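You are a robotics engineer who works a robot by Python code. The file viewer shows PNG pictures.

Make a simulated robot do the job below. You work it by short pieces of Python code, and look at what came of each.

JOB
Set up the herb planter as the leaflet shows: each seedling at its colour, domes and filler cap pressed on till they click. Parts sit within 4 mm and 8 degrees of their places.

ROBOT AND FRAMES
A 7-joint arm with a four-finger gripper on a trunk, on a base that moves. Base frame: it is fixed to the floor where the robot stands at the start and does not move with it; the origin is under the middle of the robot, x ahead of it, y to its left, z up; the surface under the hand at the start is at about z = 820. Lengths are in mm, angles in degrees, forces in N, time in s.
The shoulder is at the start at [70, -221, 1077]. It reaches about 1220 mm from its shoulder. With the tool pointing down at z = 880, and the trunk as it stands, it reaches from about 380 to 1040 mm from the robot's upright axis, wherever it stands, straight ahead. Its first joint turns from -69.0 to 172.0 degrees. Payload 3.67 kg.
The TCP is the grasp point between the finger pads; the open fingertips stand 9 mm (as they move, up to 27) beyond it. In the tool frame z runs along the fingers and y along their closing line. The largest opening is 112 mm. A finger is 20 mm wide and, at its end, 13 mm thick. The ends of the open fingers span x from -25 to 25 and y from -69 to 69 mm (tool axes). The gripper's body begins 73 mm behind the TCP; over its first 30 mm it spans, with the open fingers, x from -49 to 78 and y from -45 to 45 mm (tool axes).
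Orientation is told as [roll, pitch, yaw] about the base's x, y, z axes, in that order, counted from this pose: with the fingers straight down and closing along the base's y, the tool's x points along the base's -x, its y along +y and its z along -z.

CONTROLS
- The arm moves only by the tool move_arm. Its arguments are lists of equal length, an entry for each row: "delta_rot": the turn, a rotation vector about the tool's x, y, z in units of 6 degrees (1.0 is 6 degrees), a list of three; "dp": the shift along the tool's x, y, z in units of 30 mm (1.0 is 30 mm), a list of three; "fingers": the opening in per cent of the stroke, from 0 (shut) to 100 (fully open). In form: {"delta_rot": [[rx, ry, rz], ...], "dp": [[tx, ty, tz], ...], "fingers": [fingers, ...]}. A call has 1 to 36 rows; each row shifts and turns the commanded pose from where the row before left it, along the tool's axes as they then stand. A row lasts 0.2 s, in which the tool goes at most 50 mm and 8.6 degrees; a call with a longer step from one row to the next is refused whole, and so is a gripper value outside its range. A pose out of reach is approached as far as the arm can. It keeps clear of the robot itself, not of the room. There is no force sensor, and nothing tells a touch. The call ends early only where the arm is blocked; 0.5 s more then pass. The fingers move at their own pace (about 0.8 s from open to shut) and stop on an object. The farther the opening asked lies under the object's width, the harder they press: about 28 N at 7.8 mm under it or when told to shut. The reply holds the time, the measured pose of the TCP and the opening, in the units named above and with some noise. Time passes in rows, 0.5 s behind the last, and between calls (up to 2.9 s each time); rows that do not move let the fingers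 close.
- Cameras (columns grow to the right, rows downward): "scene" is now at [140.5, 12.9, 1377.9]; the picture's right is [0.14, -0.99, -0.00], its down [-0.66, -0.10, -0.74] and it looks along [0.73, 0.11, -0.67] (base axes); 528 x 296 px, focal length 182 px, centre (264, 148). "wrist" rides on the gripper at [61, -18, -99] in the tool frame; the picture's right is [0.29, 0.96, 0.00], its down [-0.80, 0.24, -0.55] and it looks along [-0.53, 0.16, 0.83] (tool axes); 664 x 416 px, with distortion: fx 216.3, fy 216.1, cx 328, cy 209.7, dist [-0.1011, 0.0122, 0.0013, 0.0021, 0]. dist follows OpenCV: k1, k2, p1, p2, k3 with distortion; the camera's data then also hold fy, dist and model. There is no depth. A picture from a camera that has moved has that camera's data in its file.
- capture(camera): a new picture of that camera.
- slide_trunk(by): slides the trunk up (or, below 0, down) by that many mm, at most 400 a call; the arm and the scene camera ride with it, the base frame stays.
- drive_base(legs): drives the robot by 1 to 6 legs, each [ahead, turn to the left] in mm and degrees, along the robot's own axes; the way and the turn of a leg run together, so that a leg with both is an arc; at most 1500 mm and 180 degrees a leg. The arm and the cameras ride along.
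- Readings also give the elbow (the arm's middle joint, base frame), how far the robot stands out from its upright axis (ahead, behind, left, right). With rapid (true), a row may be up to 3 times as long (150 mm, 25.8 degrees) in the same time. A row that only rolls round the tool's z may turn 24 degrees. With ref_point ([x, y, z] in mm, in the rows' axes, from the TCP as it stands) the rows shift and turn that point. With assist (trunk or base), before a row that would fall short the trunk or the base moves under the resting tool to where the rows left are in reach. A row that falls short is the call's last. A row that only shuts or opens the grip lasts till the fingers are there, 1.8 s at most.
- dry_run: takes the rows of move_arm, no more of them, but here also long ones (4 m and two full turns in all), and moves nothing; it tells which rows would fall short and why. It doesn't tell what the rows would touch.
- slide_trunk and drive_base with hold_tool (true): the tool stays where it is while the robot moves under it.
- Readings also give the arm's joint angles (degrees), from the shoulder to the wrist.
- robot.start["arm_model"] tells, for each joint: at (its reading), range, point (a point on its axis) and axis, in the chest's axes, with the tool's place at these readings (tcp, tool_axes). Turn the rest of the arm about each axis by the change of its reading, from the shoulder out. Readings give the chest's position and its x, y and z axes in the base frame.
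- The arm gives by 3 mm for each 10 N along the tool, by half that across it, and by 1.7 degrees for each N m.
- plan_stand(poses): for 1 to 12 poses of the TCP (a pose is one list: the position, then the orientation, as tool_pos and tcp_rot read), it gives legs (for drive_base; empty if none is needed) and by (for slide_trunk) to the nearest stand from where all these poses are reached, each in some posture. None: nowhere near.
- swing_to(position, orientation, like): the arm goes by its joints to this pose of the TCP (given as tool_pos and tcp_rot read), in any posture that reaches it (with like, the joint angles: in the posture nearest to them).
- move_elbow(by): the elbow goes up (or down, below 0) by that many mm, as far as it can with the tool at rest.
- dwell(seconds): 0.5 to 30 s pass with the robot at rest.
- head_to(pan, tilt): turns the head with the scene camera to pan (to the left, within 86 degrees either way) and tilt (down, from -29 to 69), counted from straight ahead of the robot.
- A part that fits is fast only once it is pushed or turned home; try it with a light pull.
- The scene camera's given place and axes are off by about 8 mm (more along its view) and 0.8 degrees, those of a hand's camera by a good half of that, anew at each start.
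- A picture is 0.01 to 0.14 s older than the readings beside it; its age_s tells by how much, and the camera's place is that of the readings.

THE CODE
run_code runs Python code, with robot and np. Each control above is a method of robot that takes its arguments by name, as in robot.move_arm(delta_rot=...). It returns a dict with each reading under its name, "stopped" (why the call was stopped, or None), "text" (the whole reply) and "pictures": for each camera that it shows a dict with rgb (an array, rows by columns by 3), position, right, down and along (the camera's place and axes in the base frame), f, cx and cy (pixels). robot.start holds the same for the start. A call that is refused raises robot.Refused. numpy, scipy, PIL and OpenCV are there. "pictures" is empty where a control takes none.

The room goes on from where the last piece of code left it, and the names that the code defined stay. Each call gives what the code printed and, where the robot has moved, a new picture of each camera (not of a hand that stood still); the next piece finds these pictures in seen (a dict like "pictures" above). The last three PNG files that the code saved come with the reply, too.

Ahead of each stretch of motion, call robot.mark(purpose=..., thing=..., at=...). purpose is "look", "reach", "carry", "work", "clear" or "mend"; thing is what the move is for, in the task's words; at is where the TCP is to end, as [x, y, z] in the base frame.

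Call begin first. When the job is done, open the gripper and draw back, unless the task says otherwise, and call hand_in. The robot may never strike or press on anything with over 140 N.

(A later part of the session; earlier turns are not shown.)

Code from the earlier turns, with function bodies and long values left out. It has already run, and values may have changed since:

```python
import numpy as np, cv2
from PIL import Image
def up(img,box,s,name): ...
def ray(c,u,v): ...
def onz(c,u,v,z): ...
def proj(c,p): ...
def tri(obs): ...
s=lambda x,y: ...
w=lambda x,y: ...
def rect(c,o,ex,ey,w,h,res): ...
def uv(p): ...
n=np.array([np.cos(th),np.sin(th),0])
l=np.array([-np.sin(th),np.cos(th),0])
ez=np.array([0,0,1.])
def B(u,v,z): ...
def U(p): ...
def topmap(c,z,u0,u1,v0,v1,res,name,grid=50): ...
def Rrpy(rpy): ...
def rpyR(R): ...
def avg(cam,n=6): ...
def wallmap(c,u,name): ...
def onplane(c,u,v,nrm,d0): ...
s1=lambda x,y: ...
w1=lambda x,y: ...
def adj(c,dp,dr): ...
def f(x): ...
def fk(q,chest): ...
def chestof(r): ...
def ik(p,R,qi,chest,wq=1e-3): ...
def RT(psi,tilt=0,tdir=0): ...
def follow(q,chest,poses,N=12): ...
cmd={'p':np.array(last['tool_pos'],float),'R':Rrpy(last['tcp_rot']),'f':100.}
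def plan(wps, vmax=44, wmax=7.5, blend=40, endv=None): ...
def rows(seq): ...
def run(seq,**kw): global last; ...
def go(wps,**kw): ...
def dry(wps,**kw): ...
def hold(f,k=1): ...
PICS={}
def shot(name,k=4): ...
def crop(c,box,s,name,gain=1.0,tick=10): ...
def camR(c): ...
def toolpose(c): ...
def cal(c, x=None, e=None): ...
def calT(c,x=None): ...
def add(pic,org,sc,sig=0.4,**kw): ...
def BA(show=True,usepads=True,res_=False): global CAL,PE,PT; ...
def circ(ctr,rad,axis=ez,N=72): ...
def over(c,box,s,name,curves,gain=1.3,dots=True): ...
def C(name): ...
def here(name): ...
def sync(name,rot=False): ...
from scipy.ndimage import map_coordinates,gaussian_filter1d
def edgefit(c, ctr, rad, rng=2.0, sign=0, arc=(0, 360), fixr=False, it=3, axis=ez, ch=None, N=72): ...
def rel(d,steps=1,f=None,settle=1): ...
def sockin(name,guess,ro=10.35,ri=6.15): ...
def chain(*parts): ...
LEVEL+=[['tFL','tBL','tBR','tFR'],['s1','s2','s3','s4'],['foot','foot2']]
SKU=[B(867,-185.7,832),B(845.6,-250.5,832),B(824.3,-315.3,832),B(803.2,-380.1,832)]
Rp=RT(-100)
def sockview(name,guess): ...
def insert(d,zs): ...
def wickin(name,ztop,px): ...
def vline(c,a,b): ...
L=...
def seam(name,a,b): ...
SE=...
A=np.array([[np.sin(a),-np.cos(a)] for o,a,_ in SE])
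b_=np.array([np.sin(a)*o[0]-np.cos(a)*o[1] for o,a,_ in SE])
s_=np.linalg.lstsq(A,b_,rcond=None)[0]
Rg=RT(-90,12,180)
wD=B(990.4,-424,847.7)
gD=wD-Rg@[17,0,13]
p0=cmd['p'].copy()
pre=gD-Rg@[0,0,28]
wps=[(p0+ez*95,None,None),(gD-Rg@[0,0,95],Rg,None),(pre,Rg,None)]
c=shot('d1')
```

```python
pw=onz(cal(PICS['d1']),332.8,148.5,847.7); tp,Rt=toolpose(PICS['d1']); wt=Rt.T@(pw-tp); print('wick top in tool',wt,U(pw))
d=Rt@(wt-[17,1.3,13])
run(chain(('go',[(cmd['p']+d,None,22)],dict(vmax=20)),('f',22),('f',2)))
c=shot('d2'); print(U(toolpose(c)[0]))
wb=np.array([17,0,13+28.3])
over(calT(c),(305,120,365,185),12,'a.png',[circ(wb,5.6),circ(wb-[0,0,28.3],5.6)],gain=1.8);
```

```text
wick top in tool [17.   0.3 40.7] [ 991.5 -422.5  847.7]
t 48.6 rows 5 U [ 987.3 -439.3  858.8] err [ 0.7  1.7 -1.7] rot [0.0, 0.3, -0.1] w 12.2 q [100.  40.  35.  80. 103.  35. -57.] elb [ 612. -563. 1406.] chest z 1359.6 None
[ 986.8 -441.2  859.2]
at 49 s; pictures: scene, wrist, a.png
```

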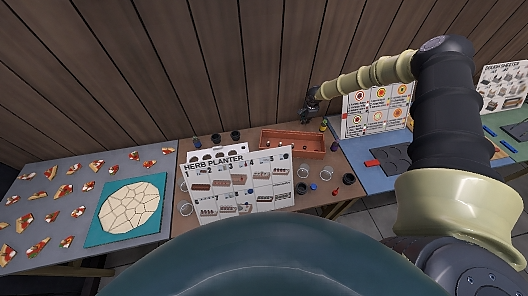

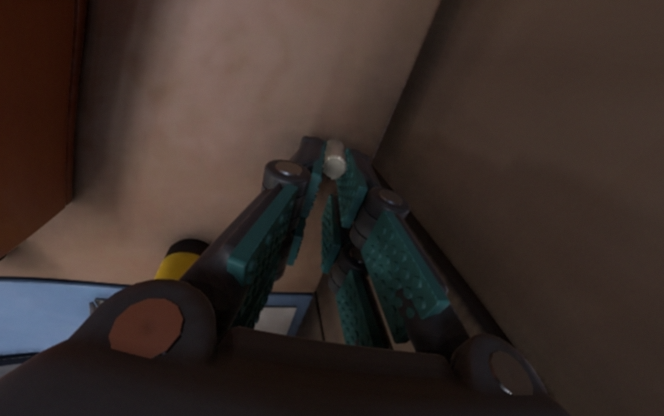

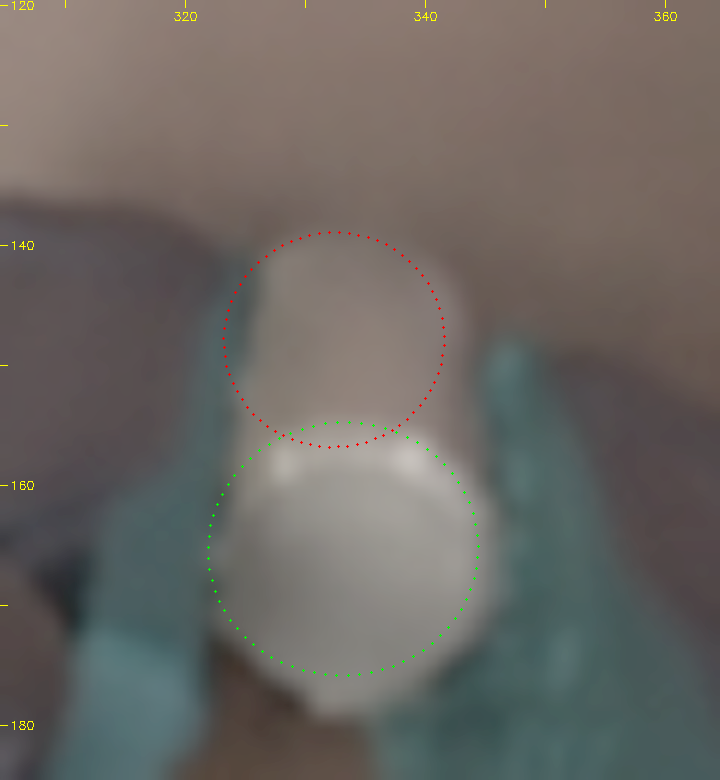

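```python
wb=np.array([17.6,0.4,39.8]); SKU[3]=B(803.6,-379.6,832)
tgt=SKU[3]+5*ez-Rp@wb
robot.mark(purpose="carry",thing="fourth wick",at=(tgt-13*ez).tolist())
p0=cmd['p'].copy()
run(chain(('go',[(p0+B(-22,0,110),None,None),(tgt+ez*95,Rp,None),(tgt,Rp,None)]),('f',2)))
c=shot('d3'); print(U(toolpose(c)[0]),U(tgt))
sockview('d3',SKU[3])
```

```text
t 51.2 rows 11 U [ 800.7 -395.7  875.3] err [ 0.5  1.2 -1.5] rot [-0.02, -0.1, 0.3] w 12.2 q [112.  45.  25. 105.  96.  39. -32.] elb [ 569. -595. 1467.] chest z 1357.9 None
[ 800.1 -397.1  876.6] [ 800.1 -396.9  876.8]
socket in tool [18.6  1.  44.6] [19.   1.4 44.6] U [ 804.2 -378.9  832. ]
at 51 s; pictures: scene, wrist, a.png
```

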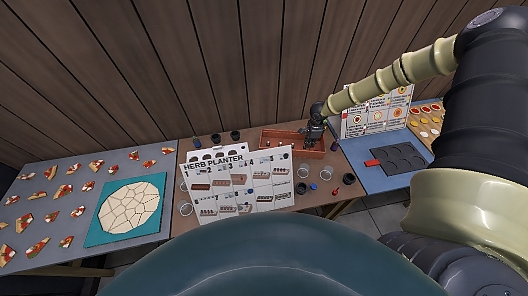

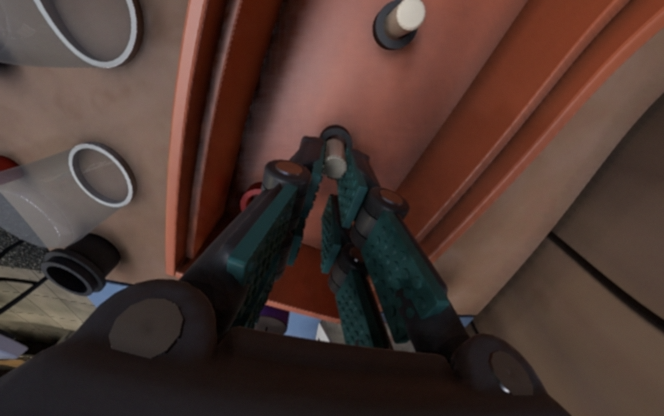

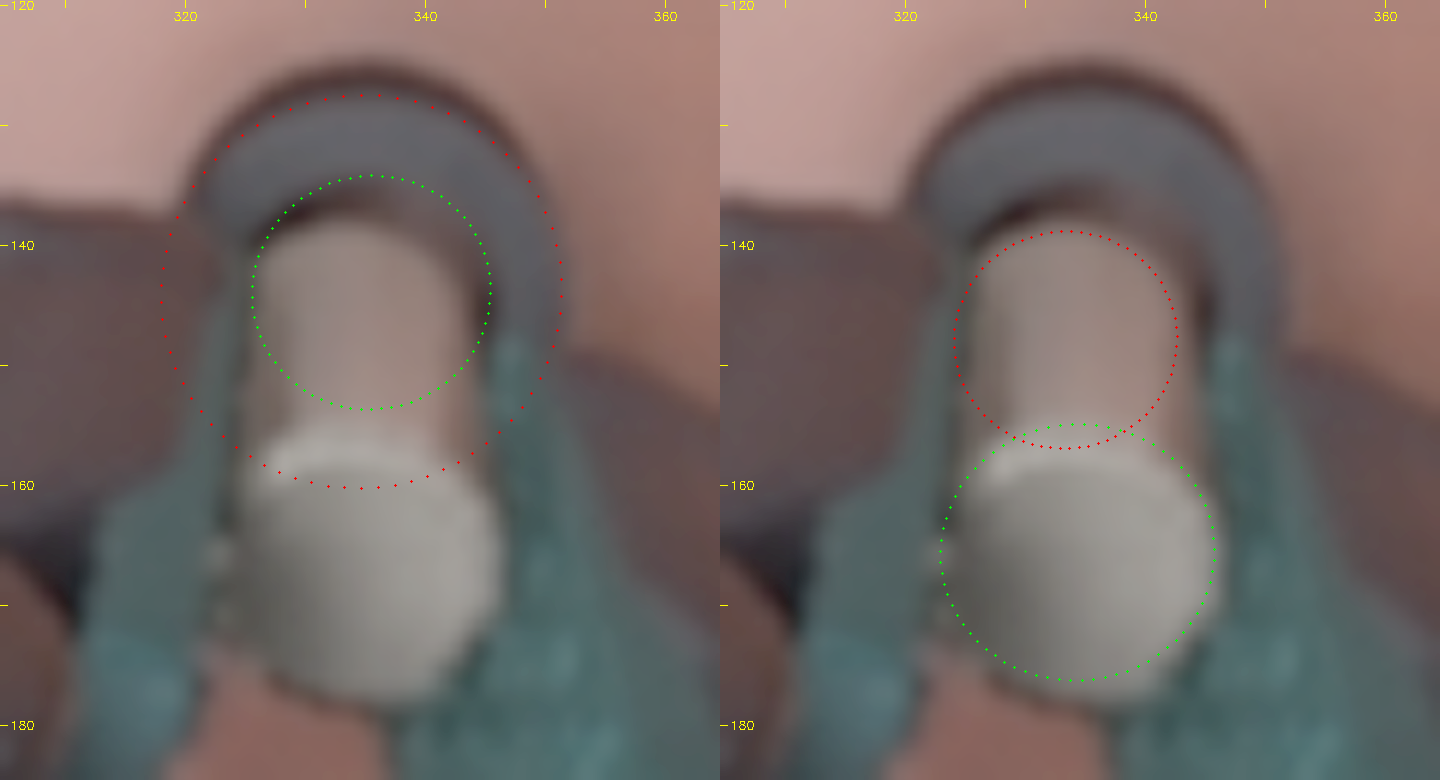

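```python
robot.mark(purpose="work",thing="fourth wick into its socket",at=(cmd['p']-13*ez).tolist())
run(insert((0.4,0.3),(2,4.5,7.5,10.5,13.5)))
c=shot('d4'); print(U(toolpose(c)[0]))
over(calT(c),(305,120,365,185),12,'a.png',[circ(wb,5.6),circ(wb-[0,0,28.3],5.6)],gain=1.8)
crop(PICS['a4'],(20,150,200,320),6,'b.png',1.5);crop(PICS['a9'],(50,140,200,300),6,'c.png',1.5);
```

```text
t 52.4 rows 5 U [ 800.9 -396.5  862.7] err [ 0.4  0.  -0.6] rot [-0.02, -0.1, 0.3] w 12.2 q [110.  44.  25. 104.  96.  38. -32.] elb [ 572. -592. 1459.] chest z 1357.9 None
[ 801.8 -396.8  862.6]
at 52 s; pictures: scene, wrist, a.png, b.png, c.png
```

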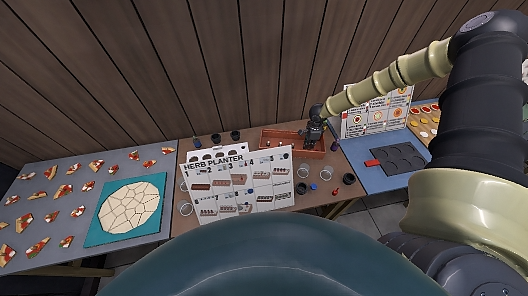

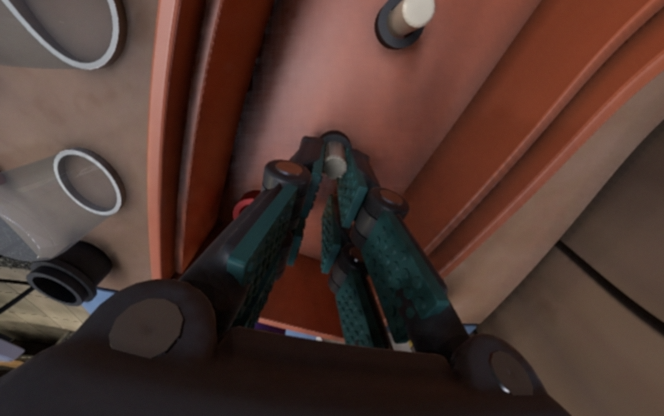

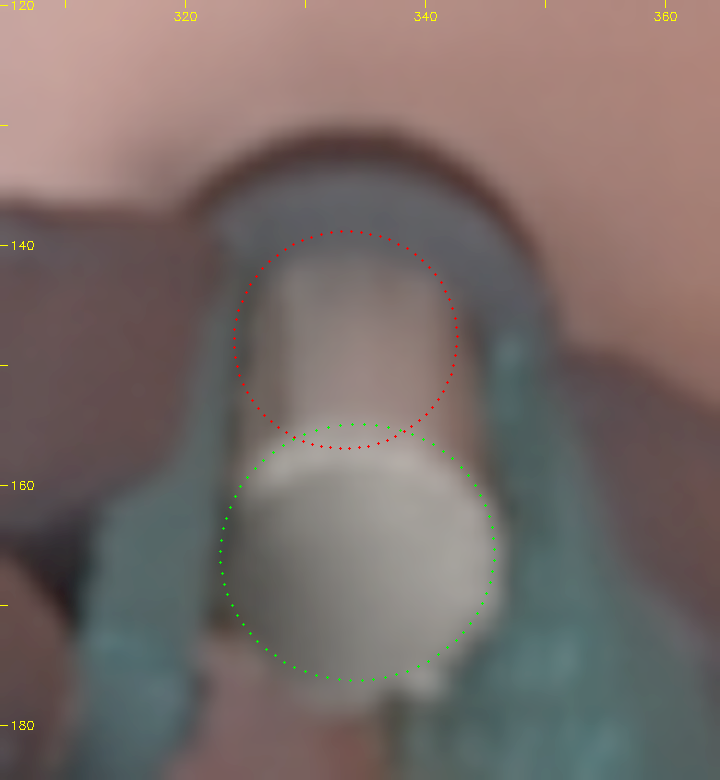

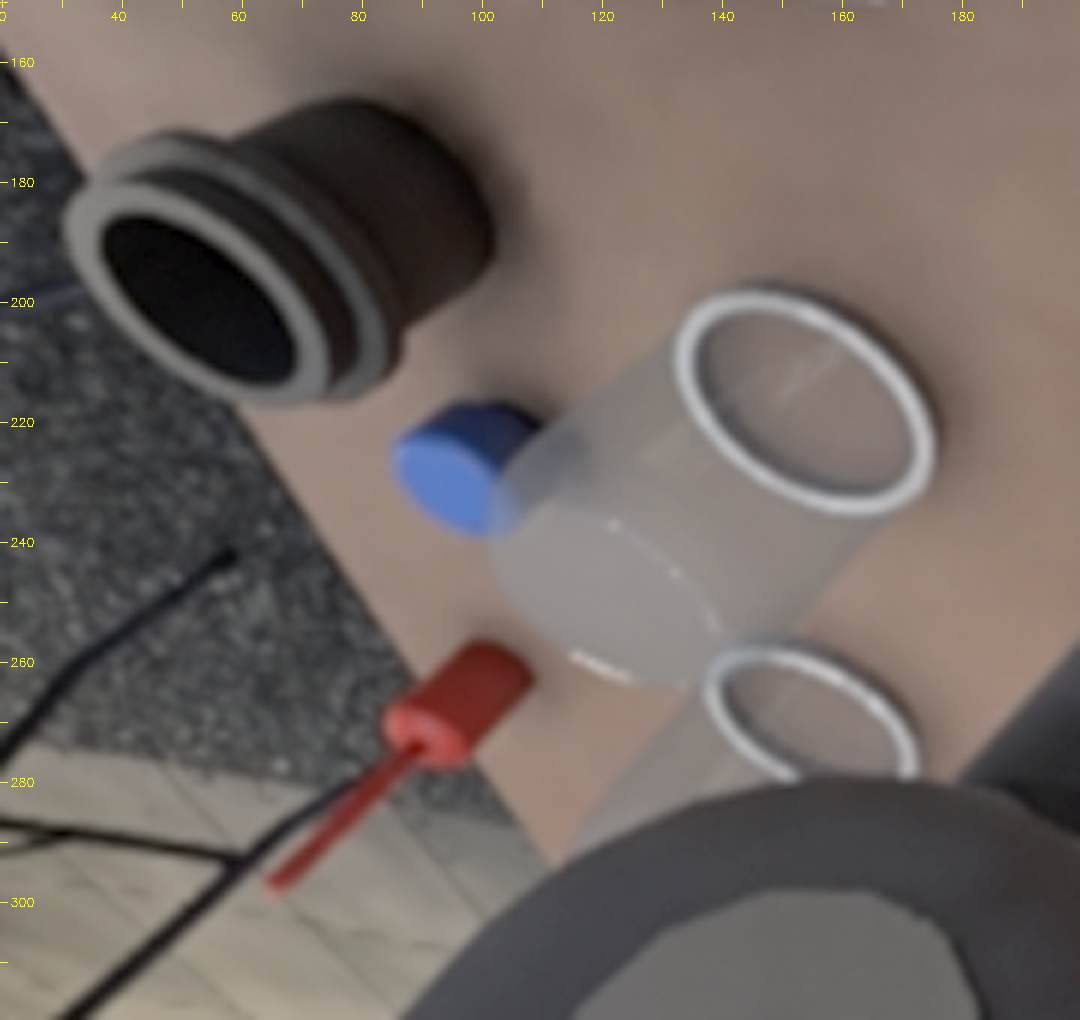

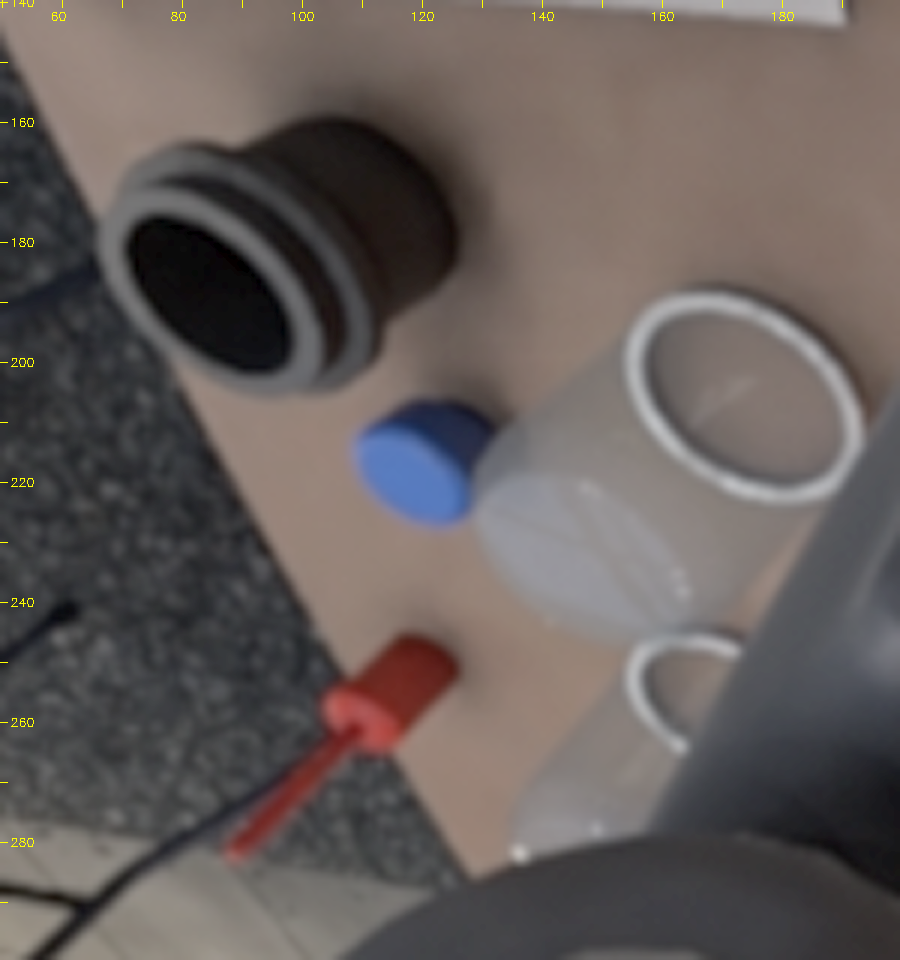

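```python
add('a4',(20,150),6,sig=.5,fs=(275,885),fb=(426,738),p3=(198,299),cap=(452,487))
add('a9',(50,140),6,sig=.5,fs=(234,853),fb=(360,722),p3=(209,294),cap=(412,474))
add('W1',(70,0),5,sig=.6,fs=(201,36),fb=(272,55),cap=(426,190))
add('W0',(0,0),2.4,sig=.8,fs=(194,327))
BA()
c=C('a4')
fb=PT['fb'];print(edgefit(c,fb,11,rng=2,sign=-1,ch=[1,-1,0],arc=(150,330))[1])
p3=PT['p3'];print('pot bore',edgefit(c,p3,19,rng=3,sign=1)[1],'pot top',edgefit(c,p3,24.5,rng=2,sign=0)[1])
dn=lambda p,z:np.array([p[0],p[1],z])
over(c,(20,150,200,320),6,'a.png',[circ(fb,11),circ(dn(fb,818.5),11),circ(PT['fs'],3),circ(p3,19),circ(p3,24.5),circ(p3-10*ez,29.5),circ(dn(p3,818.5),22.5),circ(PT['cap'],15),circ(dn(PT['cap'],818.5),15)],1.5);
```

```text
CAL [-5.92, 4.94, 10.66, 0.25, 0.0, -0.24] sd [0.41, 0.31, 1.63, 0.11, 0.1, 0.14] pads [24.3  5.3 44.1  0.1  8.5 24.8 25.5 25.4] rms 0.61 max 3.1
cap [ 570.  -340.1  837.1]; dBL [904.  258.4 839.1]; dBR [902.  -73.1 839.1]; dFL [783.1 259.2 839.1]; dFR [779.9 -72.7 839.1]; fb [ 520.1 -426.   844.2]; foot [698.4 192.4 814.2]; foot2 [ 695.3 -228.6  814.2]; fs [ 520.6 -425.6  889.4]; g1 [791.2 241.7 839.1]; g2 [807.1 241.6 839.2]; g3 [806.8 201.6 839.2]; g4 [790.9 201.8 839.1]; hc [868.7 -45.1 839.1]; hf [812.4 -44.6 839.1]; lb [797.4  17.5 839.1]; lg [799.1 222.  839.1]; lp [798.5 154.  839.1]; ly [797.7  85.4 839.1]; p3 [ 570.  -277.   861.3]; s1 [ 867.  -185.4  831.4]; tBL [ 942.2 -163.9  887.7]; tBR [ 836.2 -486.3  887.8]; tFL [ 817.6 -123.7  887.7]; wA [749.8 194.3 847.5]; wB [745.1  48.7 847.5]; wC [724.9  11.1 847.5]; 
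9.644328906126734
pot bore 18.60865942821091 pot top 24.64247118220275
at 52 s; pictures: a.png
```

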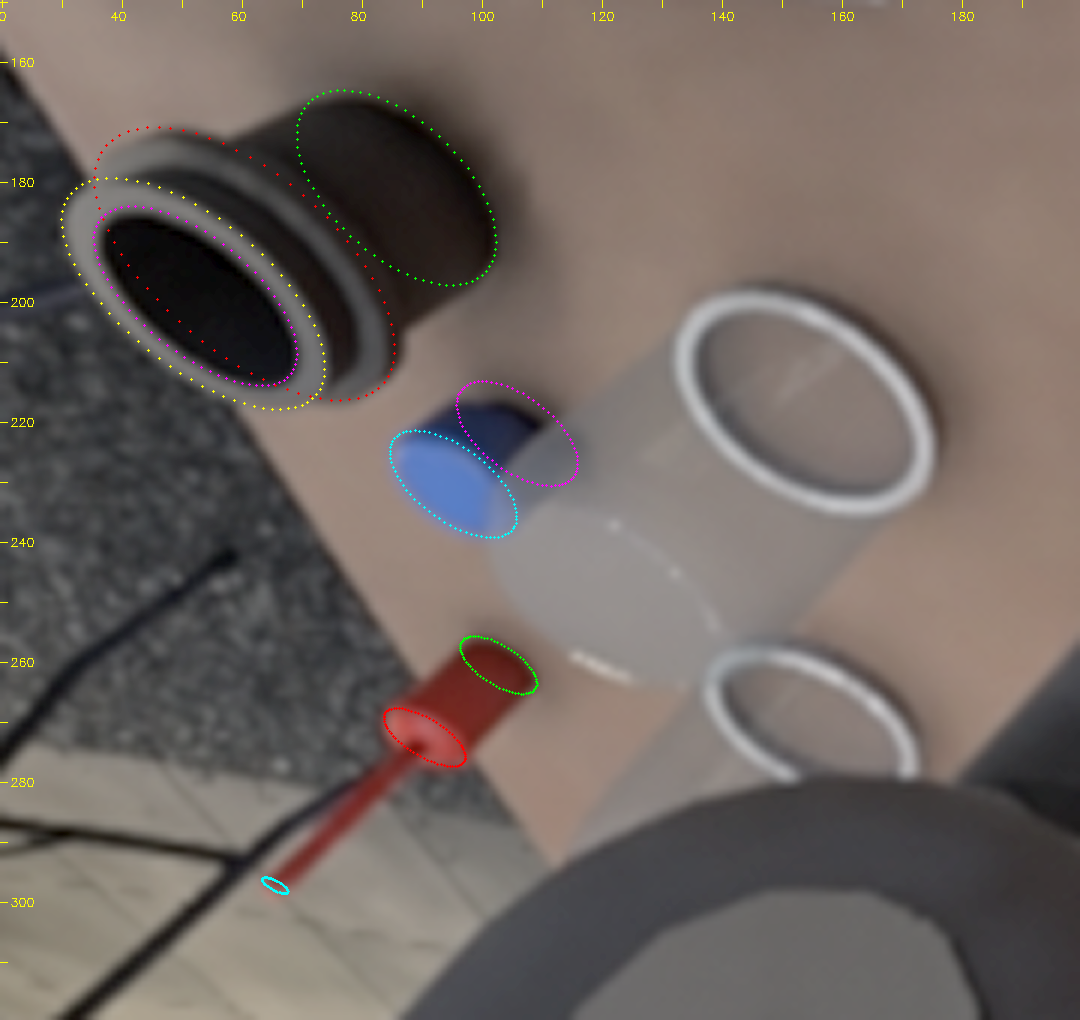

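```python
run(insert((0,0),(1.5,)))
robot.mark(purpose="clear",thing="fourth wick",at=(cmd['p']+80*ez).tolist())
run(chain(('f',24)))
robot.mark(purpose="reach",thing="float",at=B(537,-426,899).tolist())
p0=cmd['p'].copy()
wps=[(p0+ez*65,None,None),(B(772,-420,965),RT(-25),50)]
print(dry(wps))
run(chain(('go',wps)))
c=shot('f1'); print(U(toolpose(c)[0]))
crop(c,(140,0,600,330),3.4,'a.png',1.3);
```

```text
t 53.0 rows 1 U [ 801.  -396.1  863.8] err [0.5 0.4 2. ] rot [0.08, -0.12, 0.3] w 12.2 q [110.  44.  25. 104.  96.  38. -32.] elb [ 572. -592. 1459.] chest z 1358.0 None
t 53.8 rows 1 U [ 801.  -395.3  860.5] err [ 0.5  1.2 -1.3] rot [0.08, -0.12, 0.3] w 26.5 q [110.  44.  25. 104.  95.  38. -32.] elb [ 574. -593. 1459.] chest z 1357.9 None
every row is in reach
t 57.3 rows 14 U [ 771.1 -419.   964. ] err [-0.9  1.  -1. ] rot [0.31, -0.04, -0.0] w 55.6 q [ 122.   54.   26.  112.   95.   49. -110.] elb [ 489. -652. 1497.] chest z 1357.9 None
[ 773.4 -418.9  965.2]
at 57 s; pictures: scene, wrist, a.png
```

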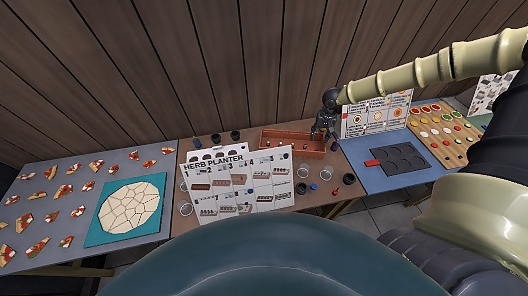

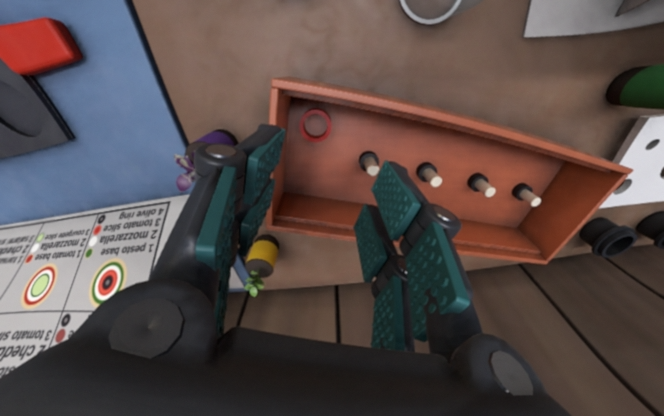

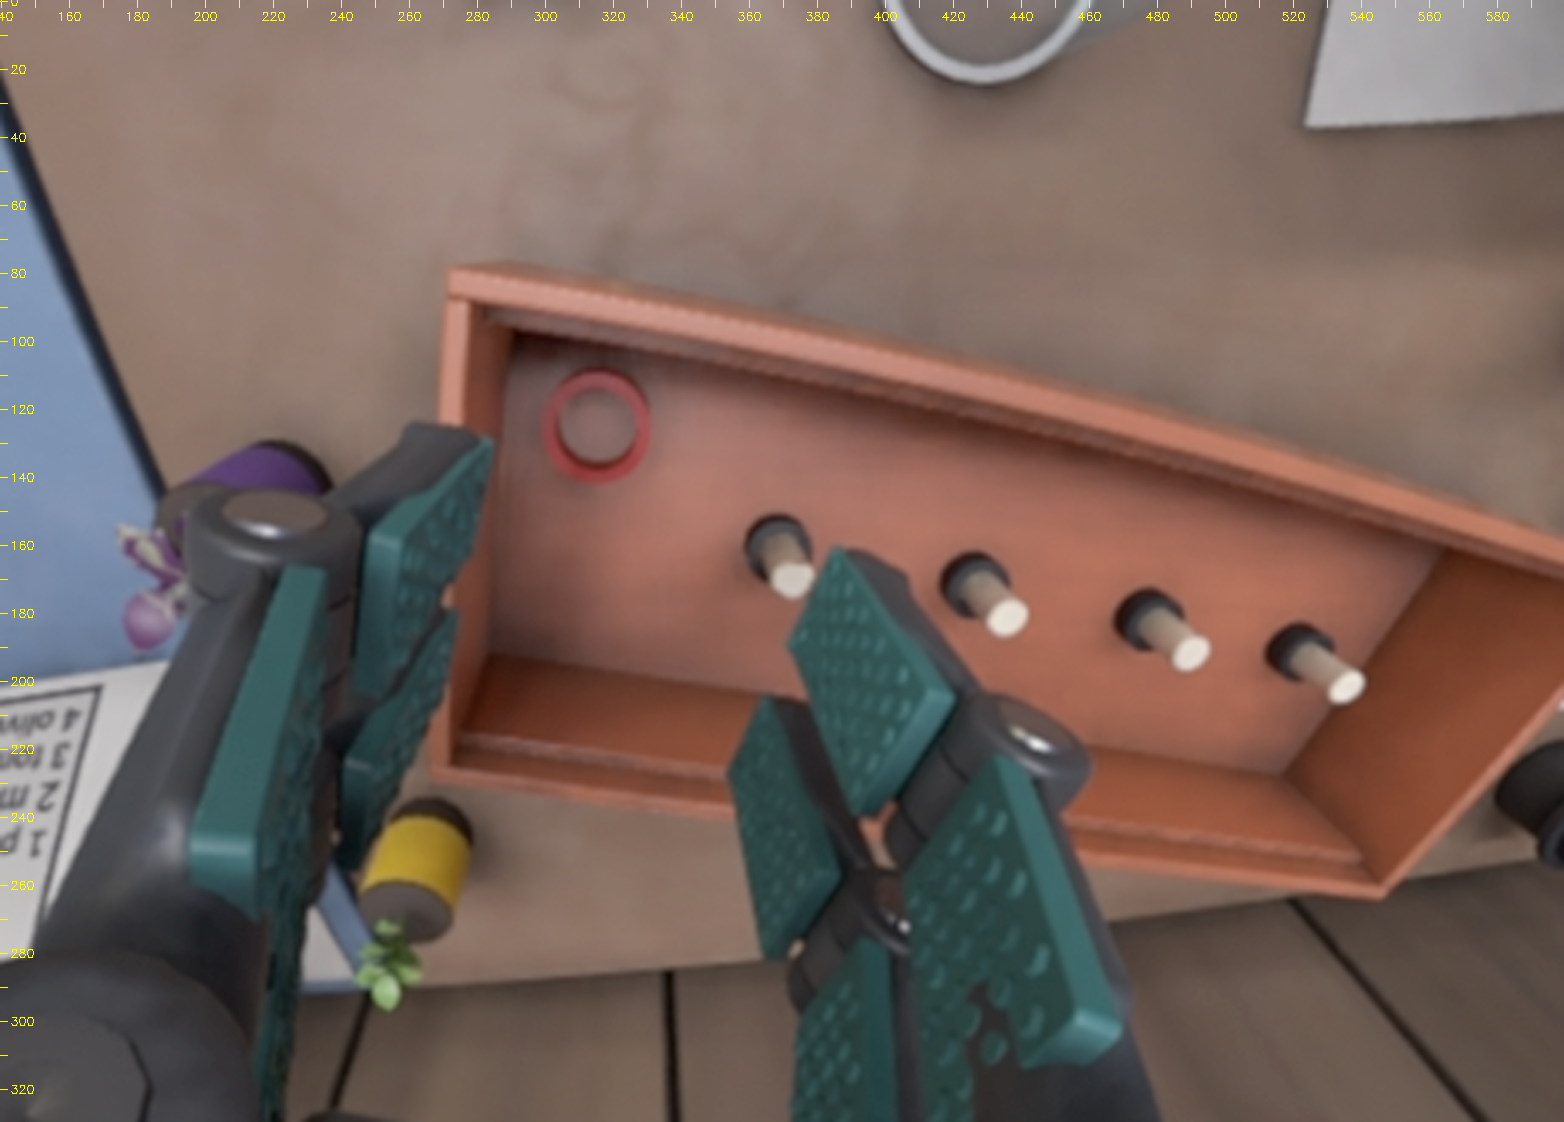

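```python
add('f1',(140,0),3.4,tFR=(447,266),tBR=(433,777),tBL=(1384,899),foot2=(1305,127),w1=(1347,685),w2=(1190,651),w3=(1007,616),w4=(793,580),ring=(597,427))
add('a9',(140,20),4,w1=(801,438),ring=(440,1020))
add('c3',(0,0),1,w1=(401,22.5)); add('b3',(0,0),1,w2=(409.5,12.5)); add('d3',(0,0),1,w3=(409.7,16))
LEVEL.append(['w1','w2','w3','w4'])
BA(res_=True)
c=C('f1')
e=edgefit(c,PT['ring'],15.5,rng=2,sign=1,ch=[0,1,0]);e2=edgefit(c,PT['ring'],11.5,rng=2,sign=-1,ch=[1,-2,0]);print(U(e[0]),e[1],U(e2[0]),e2[1])
# tank frame
tx=PT['tBR']-PT['tBL']+PT['tFR']-PT['tFL'];tx[2]=0;tx/=np.linalg.norm(tx);ty=np.cross(ez,tx)
tc=np.mean([PT[k] for k in('tBR','tBL','tFR','tFL')],0)
def TK(p): p=np.array(p)-tc; return np.array([p@tx,p@ty,p[2]+tc[2]])
def KT(a,b,z): return tc+a*tx+b*ty+(z-tc[2])*ez
print('tank',U(tc),np.degrees(np.arctan2(ty@l,ty@n)))
for k in('tBR','tBL','tFR','tFL','w1','w2','w3','w4','ring','s1'):print(k,TK(PT[k]))
def tankmap(c,z,box,res,name=None,grid=10,gain=1.3):
    a0,a1,b0,b1=box; im=rect(c,KT(a0,b1,z),tx,-ty,a1-a0,b1-b0,res).astype(float); im=np.clip(255*(im/255)**(1/gain),0,255).astype(np.uint8)
    for a in range(-(-a0//grid)*grid,a1,grid):
        x=int((a-a0)/res); im[::8,x]=(0,255,255)
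        if a%(2*grid)==0: cv2.putText(im,str(a),(x+2,12),0,.4,(255,255,0),1)
    for b in range(-(-b0//grid)*grid,b1,grid):
        y=min(int((b1-b)/res),im.shape[0]-1); im[y,::8]=(0,255,255)
        if b%(2*grid)==0: cv2.putText(im,str(b),(2,y-2),0,.4,(255,255,0),1)
    if name: Image.fromarray(im).save(name)
    return im
tankmap(c,tc[2],(-190,190,-80,80),.25,'a.png'); tankmap(C('a9'),tc[2],(-190,190,-80,80),.25,'b.png');
```

```text
CAL [-5.58, 4.8, 10.04, 0.3, 0.03, -0.4] sd [0.4, 0.25, 1.62, 0.09, 0.09, 0.1] pads [24.4  5.3 44.4  0.4  8.5 25.2 26.  25.8] rms 0.62 max 2.9
cap [ 571.1 -340.4  838.3]; dBL [904.  259.1 839.2]; dBR [902.7 -72.9 839.3]; dFL [782.8 259.6 839.3]; dFR [780.5 -72.8 839.3]; fb [ 521.3 -426.5  845.2]; foot [700.1 194.7 822.9]; foot2 [ 701.2 -225.8  822.9]; fs [ 521.8 -426.3  890.3]; g1 [791.  242.1 839.3]; g2 [806.9 242.  839.3]; g3 [806.7 201.9 839.3]; g4 [790.8 202.  839.3]; hc [869.4 -45.  839.3]; hf [813.  -44.7 839.3]; lb [797.8  17.5 839.3]; lg [799.  222.3 839.3]; lp [798.6 154.3 839.3]; ly [798.   85.5 839.3]; p3 [ 572.7 -276.6  863.5]; ring [ 759.6 -427.9  836.6]; s1 [ 867.1 -185.2  831.5]; tBL [ 942.4 -163.3  888.3]; tBR [ 837.9 -486.5  888.3]; tFL [ 817.6 -123.5  888.3]; tFR [ 713.3 -447.8  888.3]; w1 [ 866.6 -185.   856.2]; w2 [ 844.9 -250.2  856.3]; w3 [ 825.1 -313.   856.3]; wA [749.6 194.5 848. ]; wB [745.3  48.7 848. ]; wC [725.3  11.1 848. ]; 
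pad res [[ 0.7  1.  -0.6 -3.   0.7  0.9 -0.4 -1.3  0.1 -0.9  0.3 -0.  -0.5  0.9 -0.3  1.  -2.7  0.1  0.4 -2.8  0.7 -0.3  0.4 -0.   0.4  0.3  1.9  1.9  1.7  1.4 -0.4]
 [ 0.2 -1.   0.2 -0.8  0.4 -0.4  0.7  0.9 -0.6 -0.5  0.1 -0.6 -0.8  3.5  0.1 -0.  -0.4  0.2 -1.1  1.5  0.3  0.3  1.8 -0.4 -0.9 -0.2 -0.   2.  -0.6 -0.6 -0.8]]
{'W0': [0.09, -0.08, 0.15, -0.06, -0.03, 0.02], 'W1': [0.19, 0.04, 0.21, -0.04, -0.13, -0.06], 'a1': [0.74, -0.18, 0.24, -0.03, -0.09, -0.03], 'a2': [-0.44, 1.12, -0.02, -0.01, -0.0, 0.08], 'a3': [-0.36, -1.38, -0.14, 0.02, 0.0, 0.02], 'a4': [-0.64, -0.64, -0.2, -0.03, 0.03, -0.03], 'a5': [0.11, 0.37, 0.48, 0.01, -0.01, 0.0], 'a6': [0.57, -0.43, 0.16, 0.01, -0.02, -0.04], 'a7': [-0.16, 0.22, -0.18, -0.01, 0.01, 0.02], 'a9': [0.97, 0.42, -0.17, 0.08, -0.09, 0.04], 'b3': [-0.12, 0.55, 0.13, 0.01, 0.0, 0.01], 'c3': [-0.32, -0.03, -0.06, -0.0, 0.0, 0.02], 'd3': [0.03, 0.42, 0.12, 0.01, -0.0, -0.0], 'f1': [-0.37, -0.7, -0.91, -0.08, 0.03, 0.0]}
[ 759.3 -427.9  836.6] 16.05347017438876 [ 760.2 -428.3  836.6] 15.476194271487952
tank [ 827.8 -305.3  888.3] -17.870304808815124
tBR [169.4  65.2 888.3]
tBL [-170.2   65.5  888.3]
tFR [170.7 -65.2 888.3]
tFL [-169.8  -65.5  888.3]
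w1 [-126.3    0.   856.2]
w2 [-57.6  -0.6 856.3]
w3 [  8.2  -0.2 856.3]
Traceback (most recent call last):
  File "code48", line 15, in <module>
    for k in('tBR','tBL','tFR','tFL','w1','w2','w3','w4','ring','s1'):print(k,TK(PT[k]))
                                                                                 ~~^^^
KeyError: 'w4'
at 57 s; pictures: none, as the robot has not moved
```

```python
c=C('f1')
for k,px in dict(w1=(1347,685),w2=(1190,651),w3=(1007,616),w4=(793,580)).items(): print(k,TK(onz(c,140+(px[0]+.5)/3.4-.5,(px[1]+.5)/3.4-.5,856.3)))
print(TK(PT['ring']),TK(PT['s1']),TK(e[0]))
def tankmap(c,z,box,res,name=None,grid=10,gain=1.3):
    a0,a1,b0,b1=box; im=rect(c,KT(a0,b1,z),tx,-ty,a1-a0,b1-b0,res).astype(float); im=np.clip(255*(im/255)**(1/gain),0,255).astype(np.uint8)
    for a in range(-(-a0//grid)*grid,a1,grid):
        x=int((a-a0)/res); im[::8,x]=(0,255,255)
        if a%(2*grid)==0: cv2.putText(im,str(a),(x+2,12),0,.4,(255,255,0),1)
    for b in range(-(-b0//grid)*grid,b1,grid):
        y=min(int((b1-b)/res),im.shape[0]-1); im[y,::8]=(0,255,255)
        if b%(2*grid)==0: cv2.putText(im,str(b),(2,y-2),0,.4,(255,255,0),1)
    if name: Image.fromarray(im).save(name)
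    return im
tankmap(c,tc[2],(-190,190,-80,80),.25,'a.png'); tankmap(C('a9'),tc[2],(-190,190,-80,80),.25,'b.png')
over(c,(285,95,345,155),14,'c.png',[circ(e[0],16),circ(e[0],12)]);
```

```text
w1 [-125.6   -0.3  856.3]
w2 [-58.3  -0.5 856.3]
w3 [  7.9  -0.1 856.3]
w4 [ 75.3   0.9 856.3]
[137.6 -27.3 836.6] [-126.3    0.6  831.5] [137.7 -27.6 836.6]
at 57 s; pictures: a.png, b.png, c.png
```

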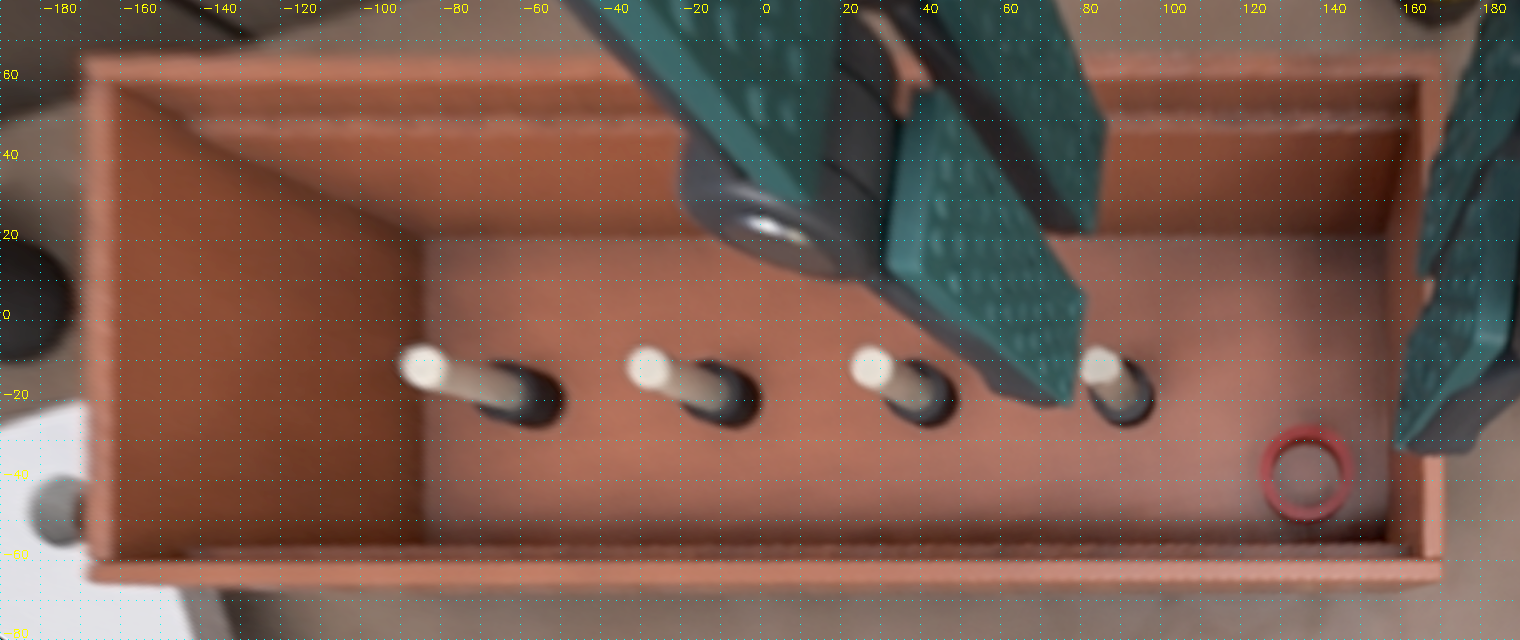

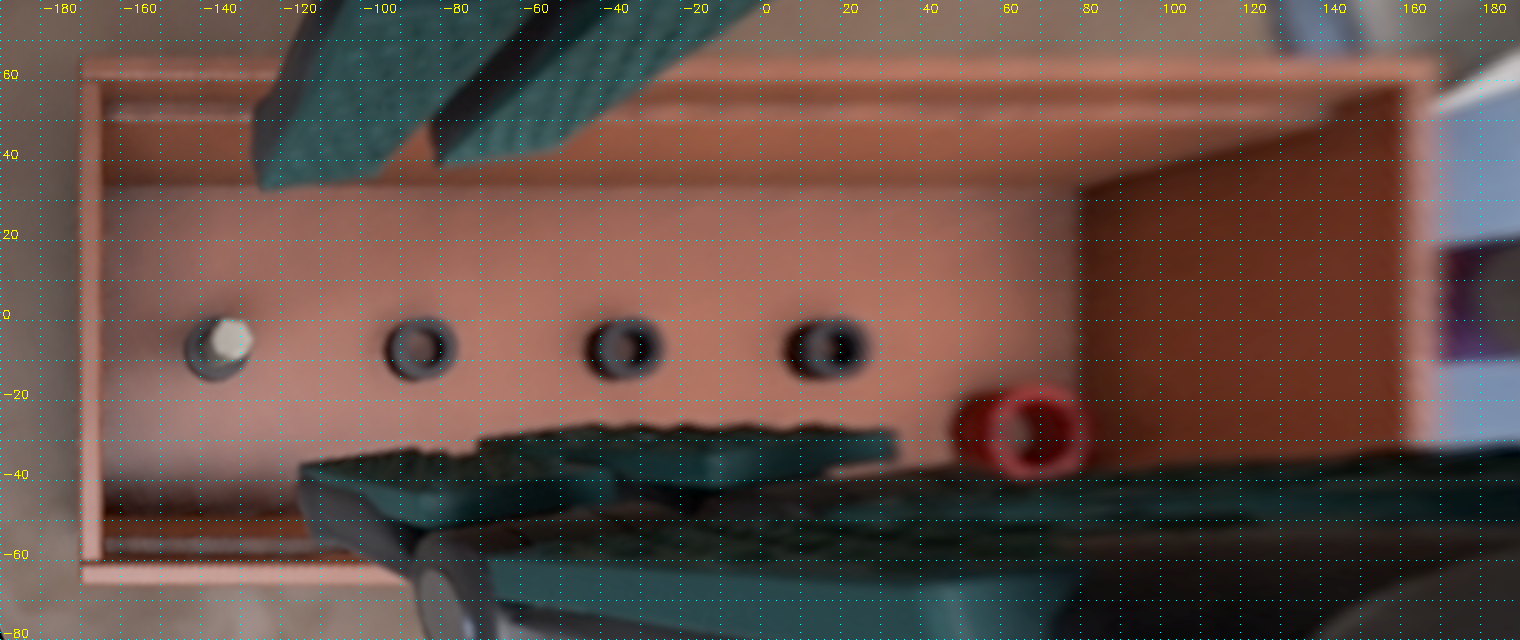

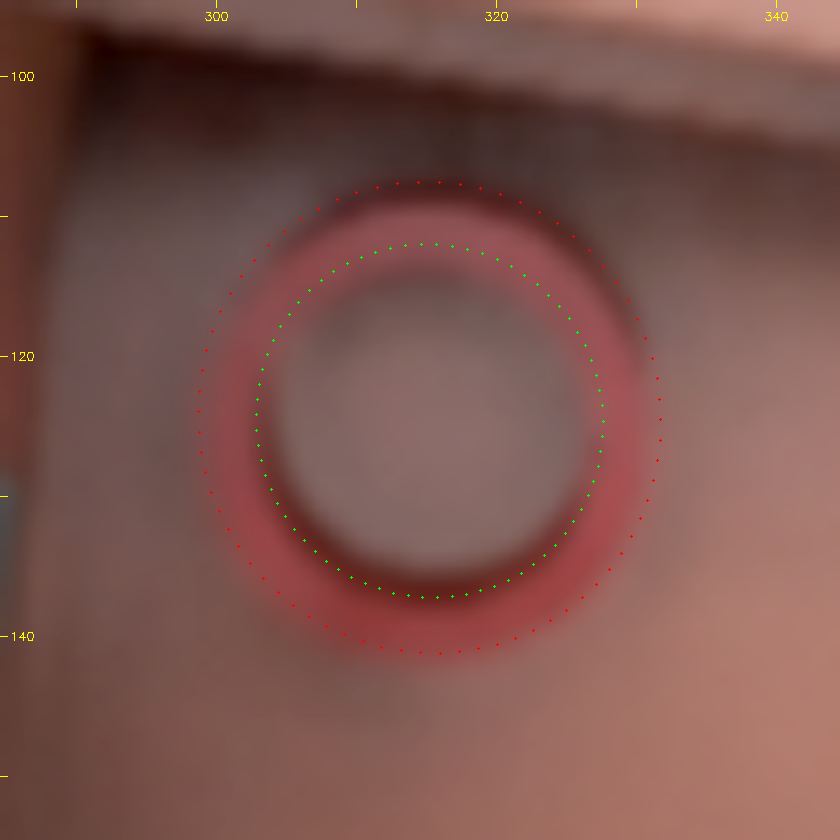

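```python
c=C('f1'); cv=[]
for a in (-126.3,-58.3,9.7,77.7): cv+=[circ(KT(a,0,832),10.3,N=36),circ(KT(a,0,854.5),6,N=24)]
a=over(c,(350,140,460,200),13,None,cv,1.6);b=over(c,(450,160,560,220),13,None,cv,1.6)
Image.fromarray(np.vstack([a,b])).save('a.png')
```

```text
at 57 s; pictures: a.png
```

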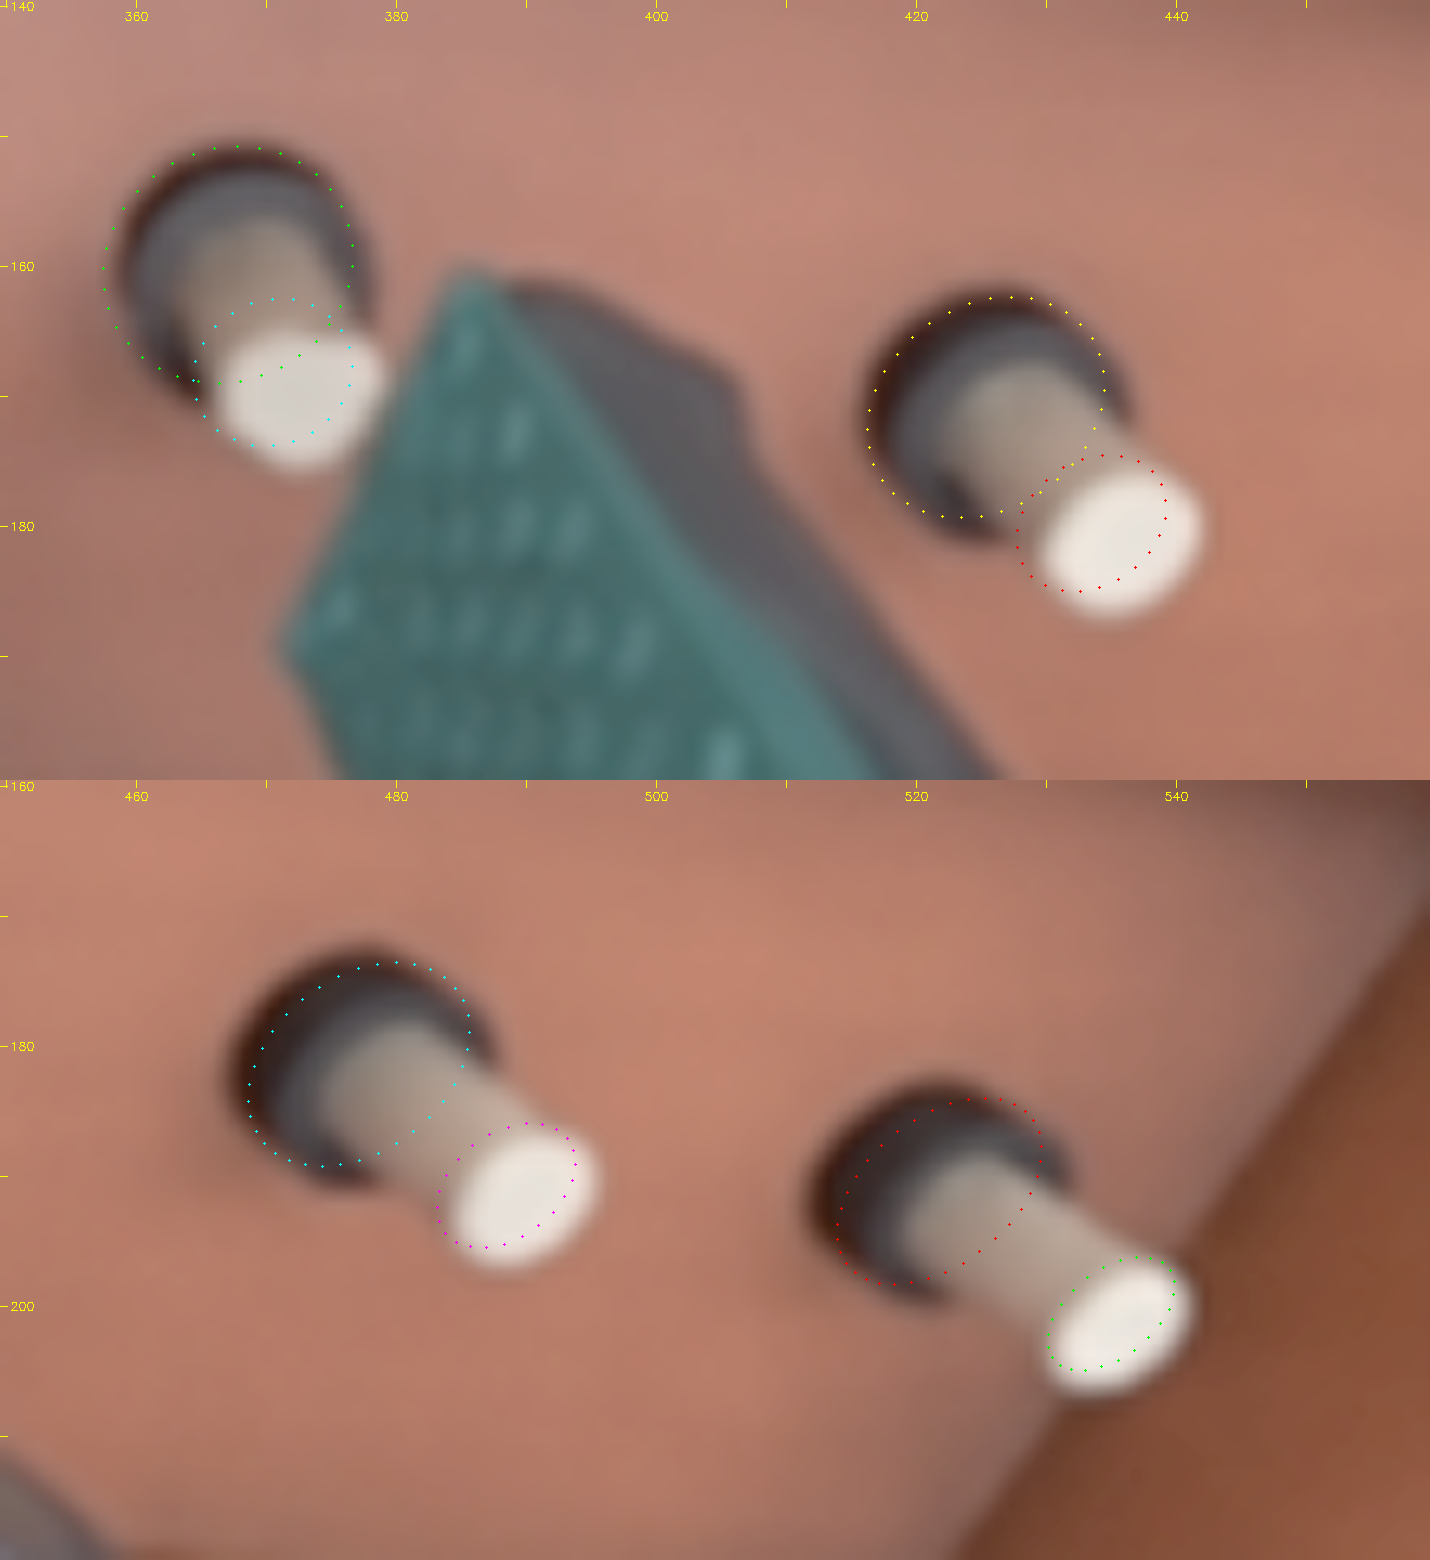

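```python
Rg=RT(-18); gF=PT['fs']-Rg@[17,0,10]; pre=gF+28*ez
wps=[(pre+B(15,0,35),Rg,26),(pre,Rg,24)]
print(dry(wps)); run(chain(('go',wps),('f',24)))
c=shot('f2'); print(U(toolpose(c)[0]),U(pre))
over(cal(c),(240,60,440,240),6,'a.png',[circ(PT['fs'],3,N=16),circ(PT['fb'],11,N=36),circ(dn(PT['fb'],820),11,N=36)]);
```

```text
every row is in reach
t 59.5 rows 9 U [ 537.4 -429.   927.1] err [-0.6  2.5 -1.2] rot [-0.16, -0.16, -0.1] w 26.8 q [ 140.   76.    1.  137.   66.   56. -103.] elb [ 309. -746. 1429.] chest z 1357.7 None
[ 538.8 -428.8  926.8] [ 537.9 -431.5  928.3]
at 59 s; pictures: scene, wrist, a.png
```

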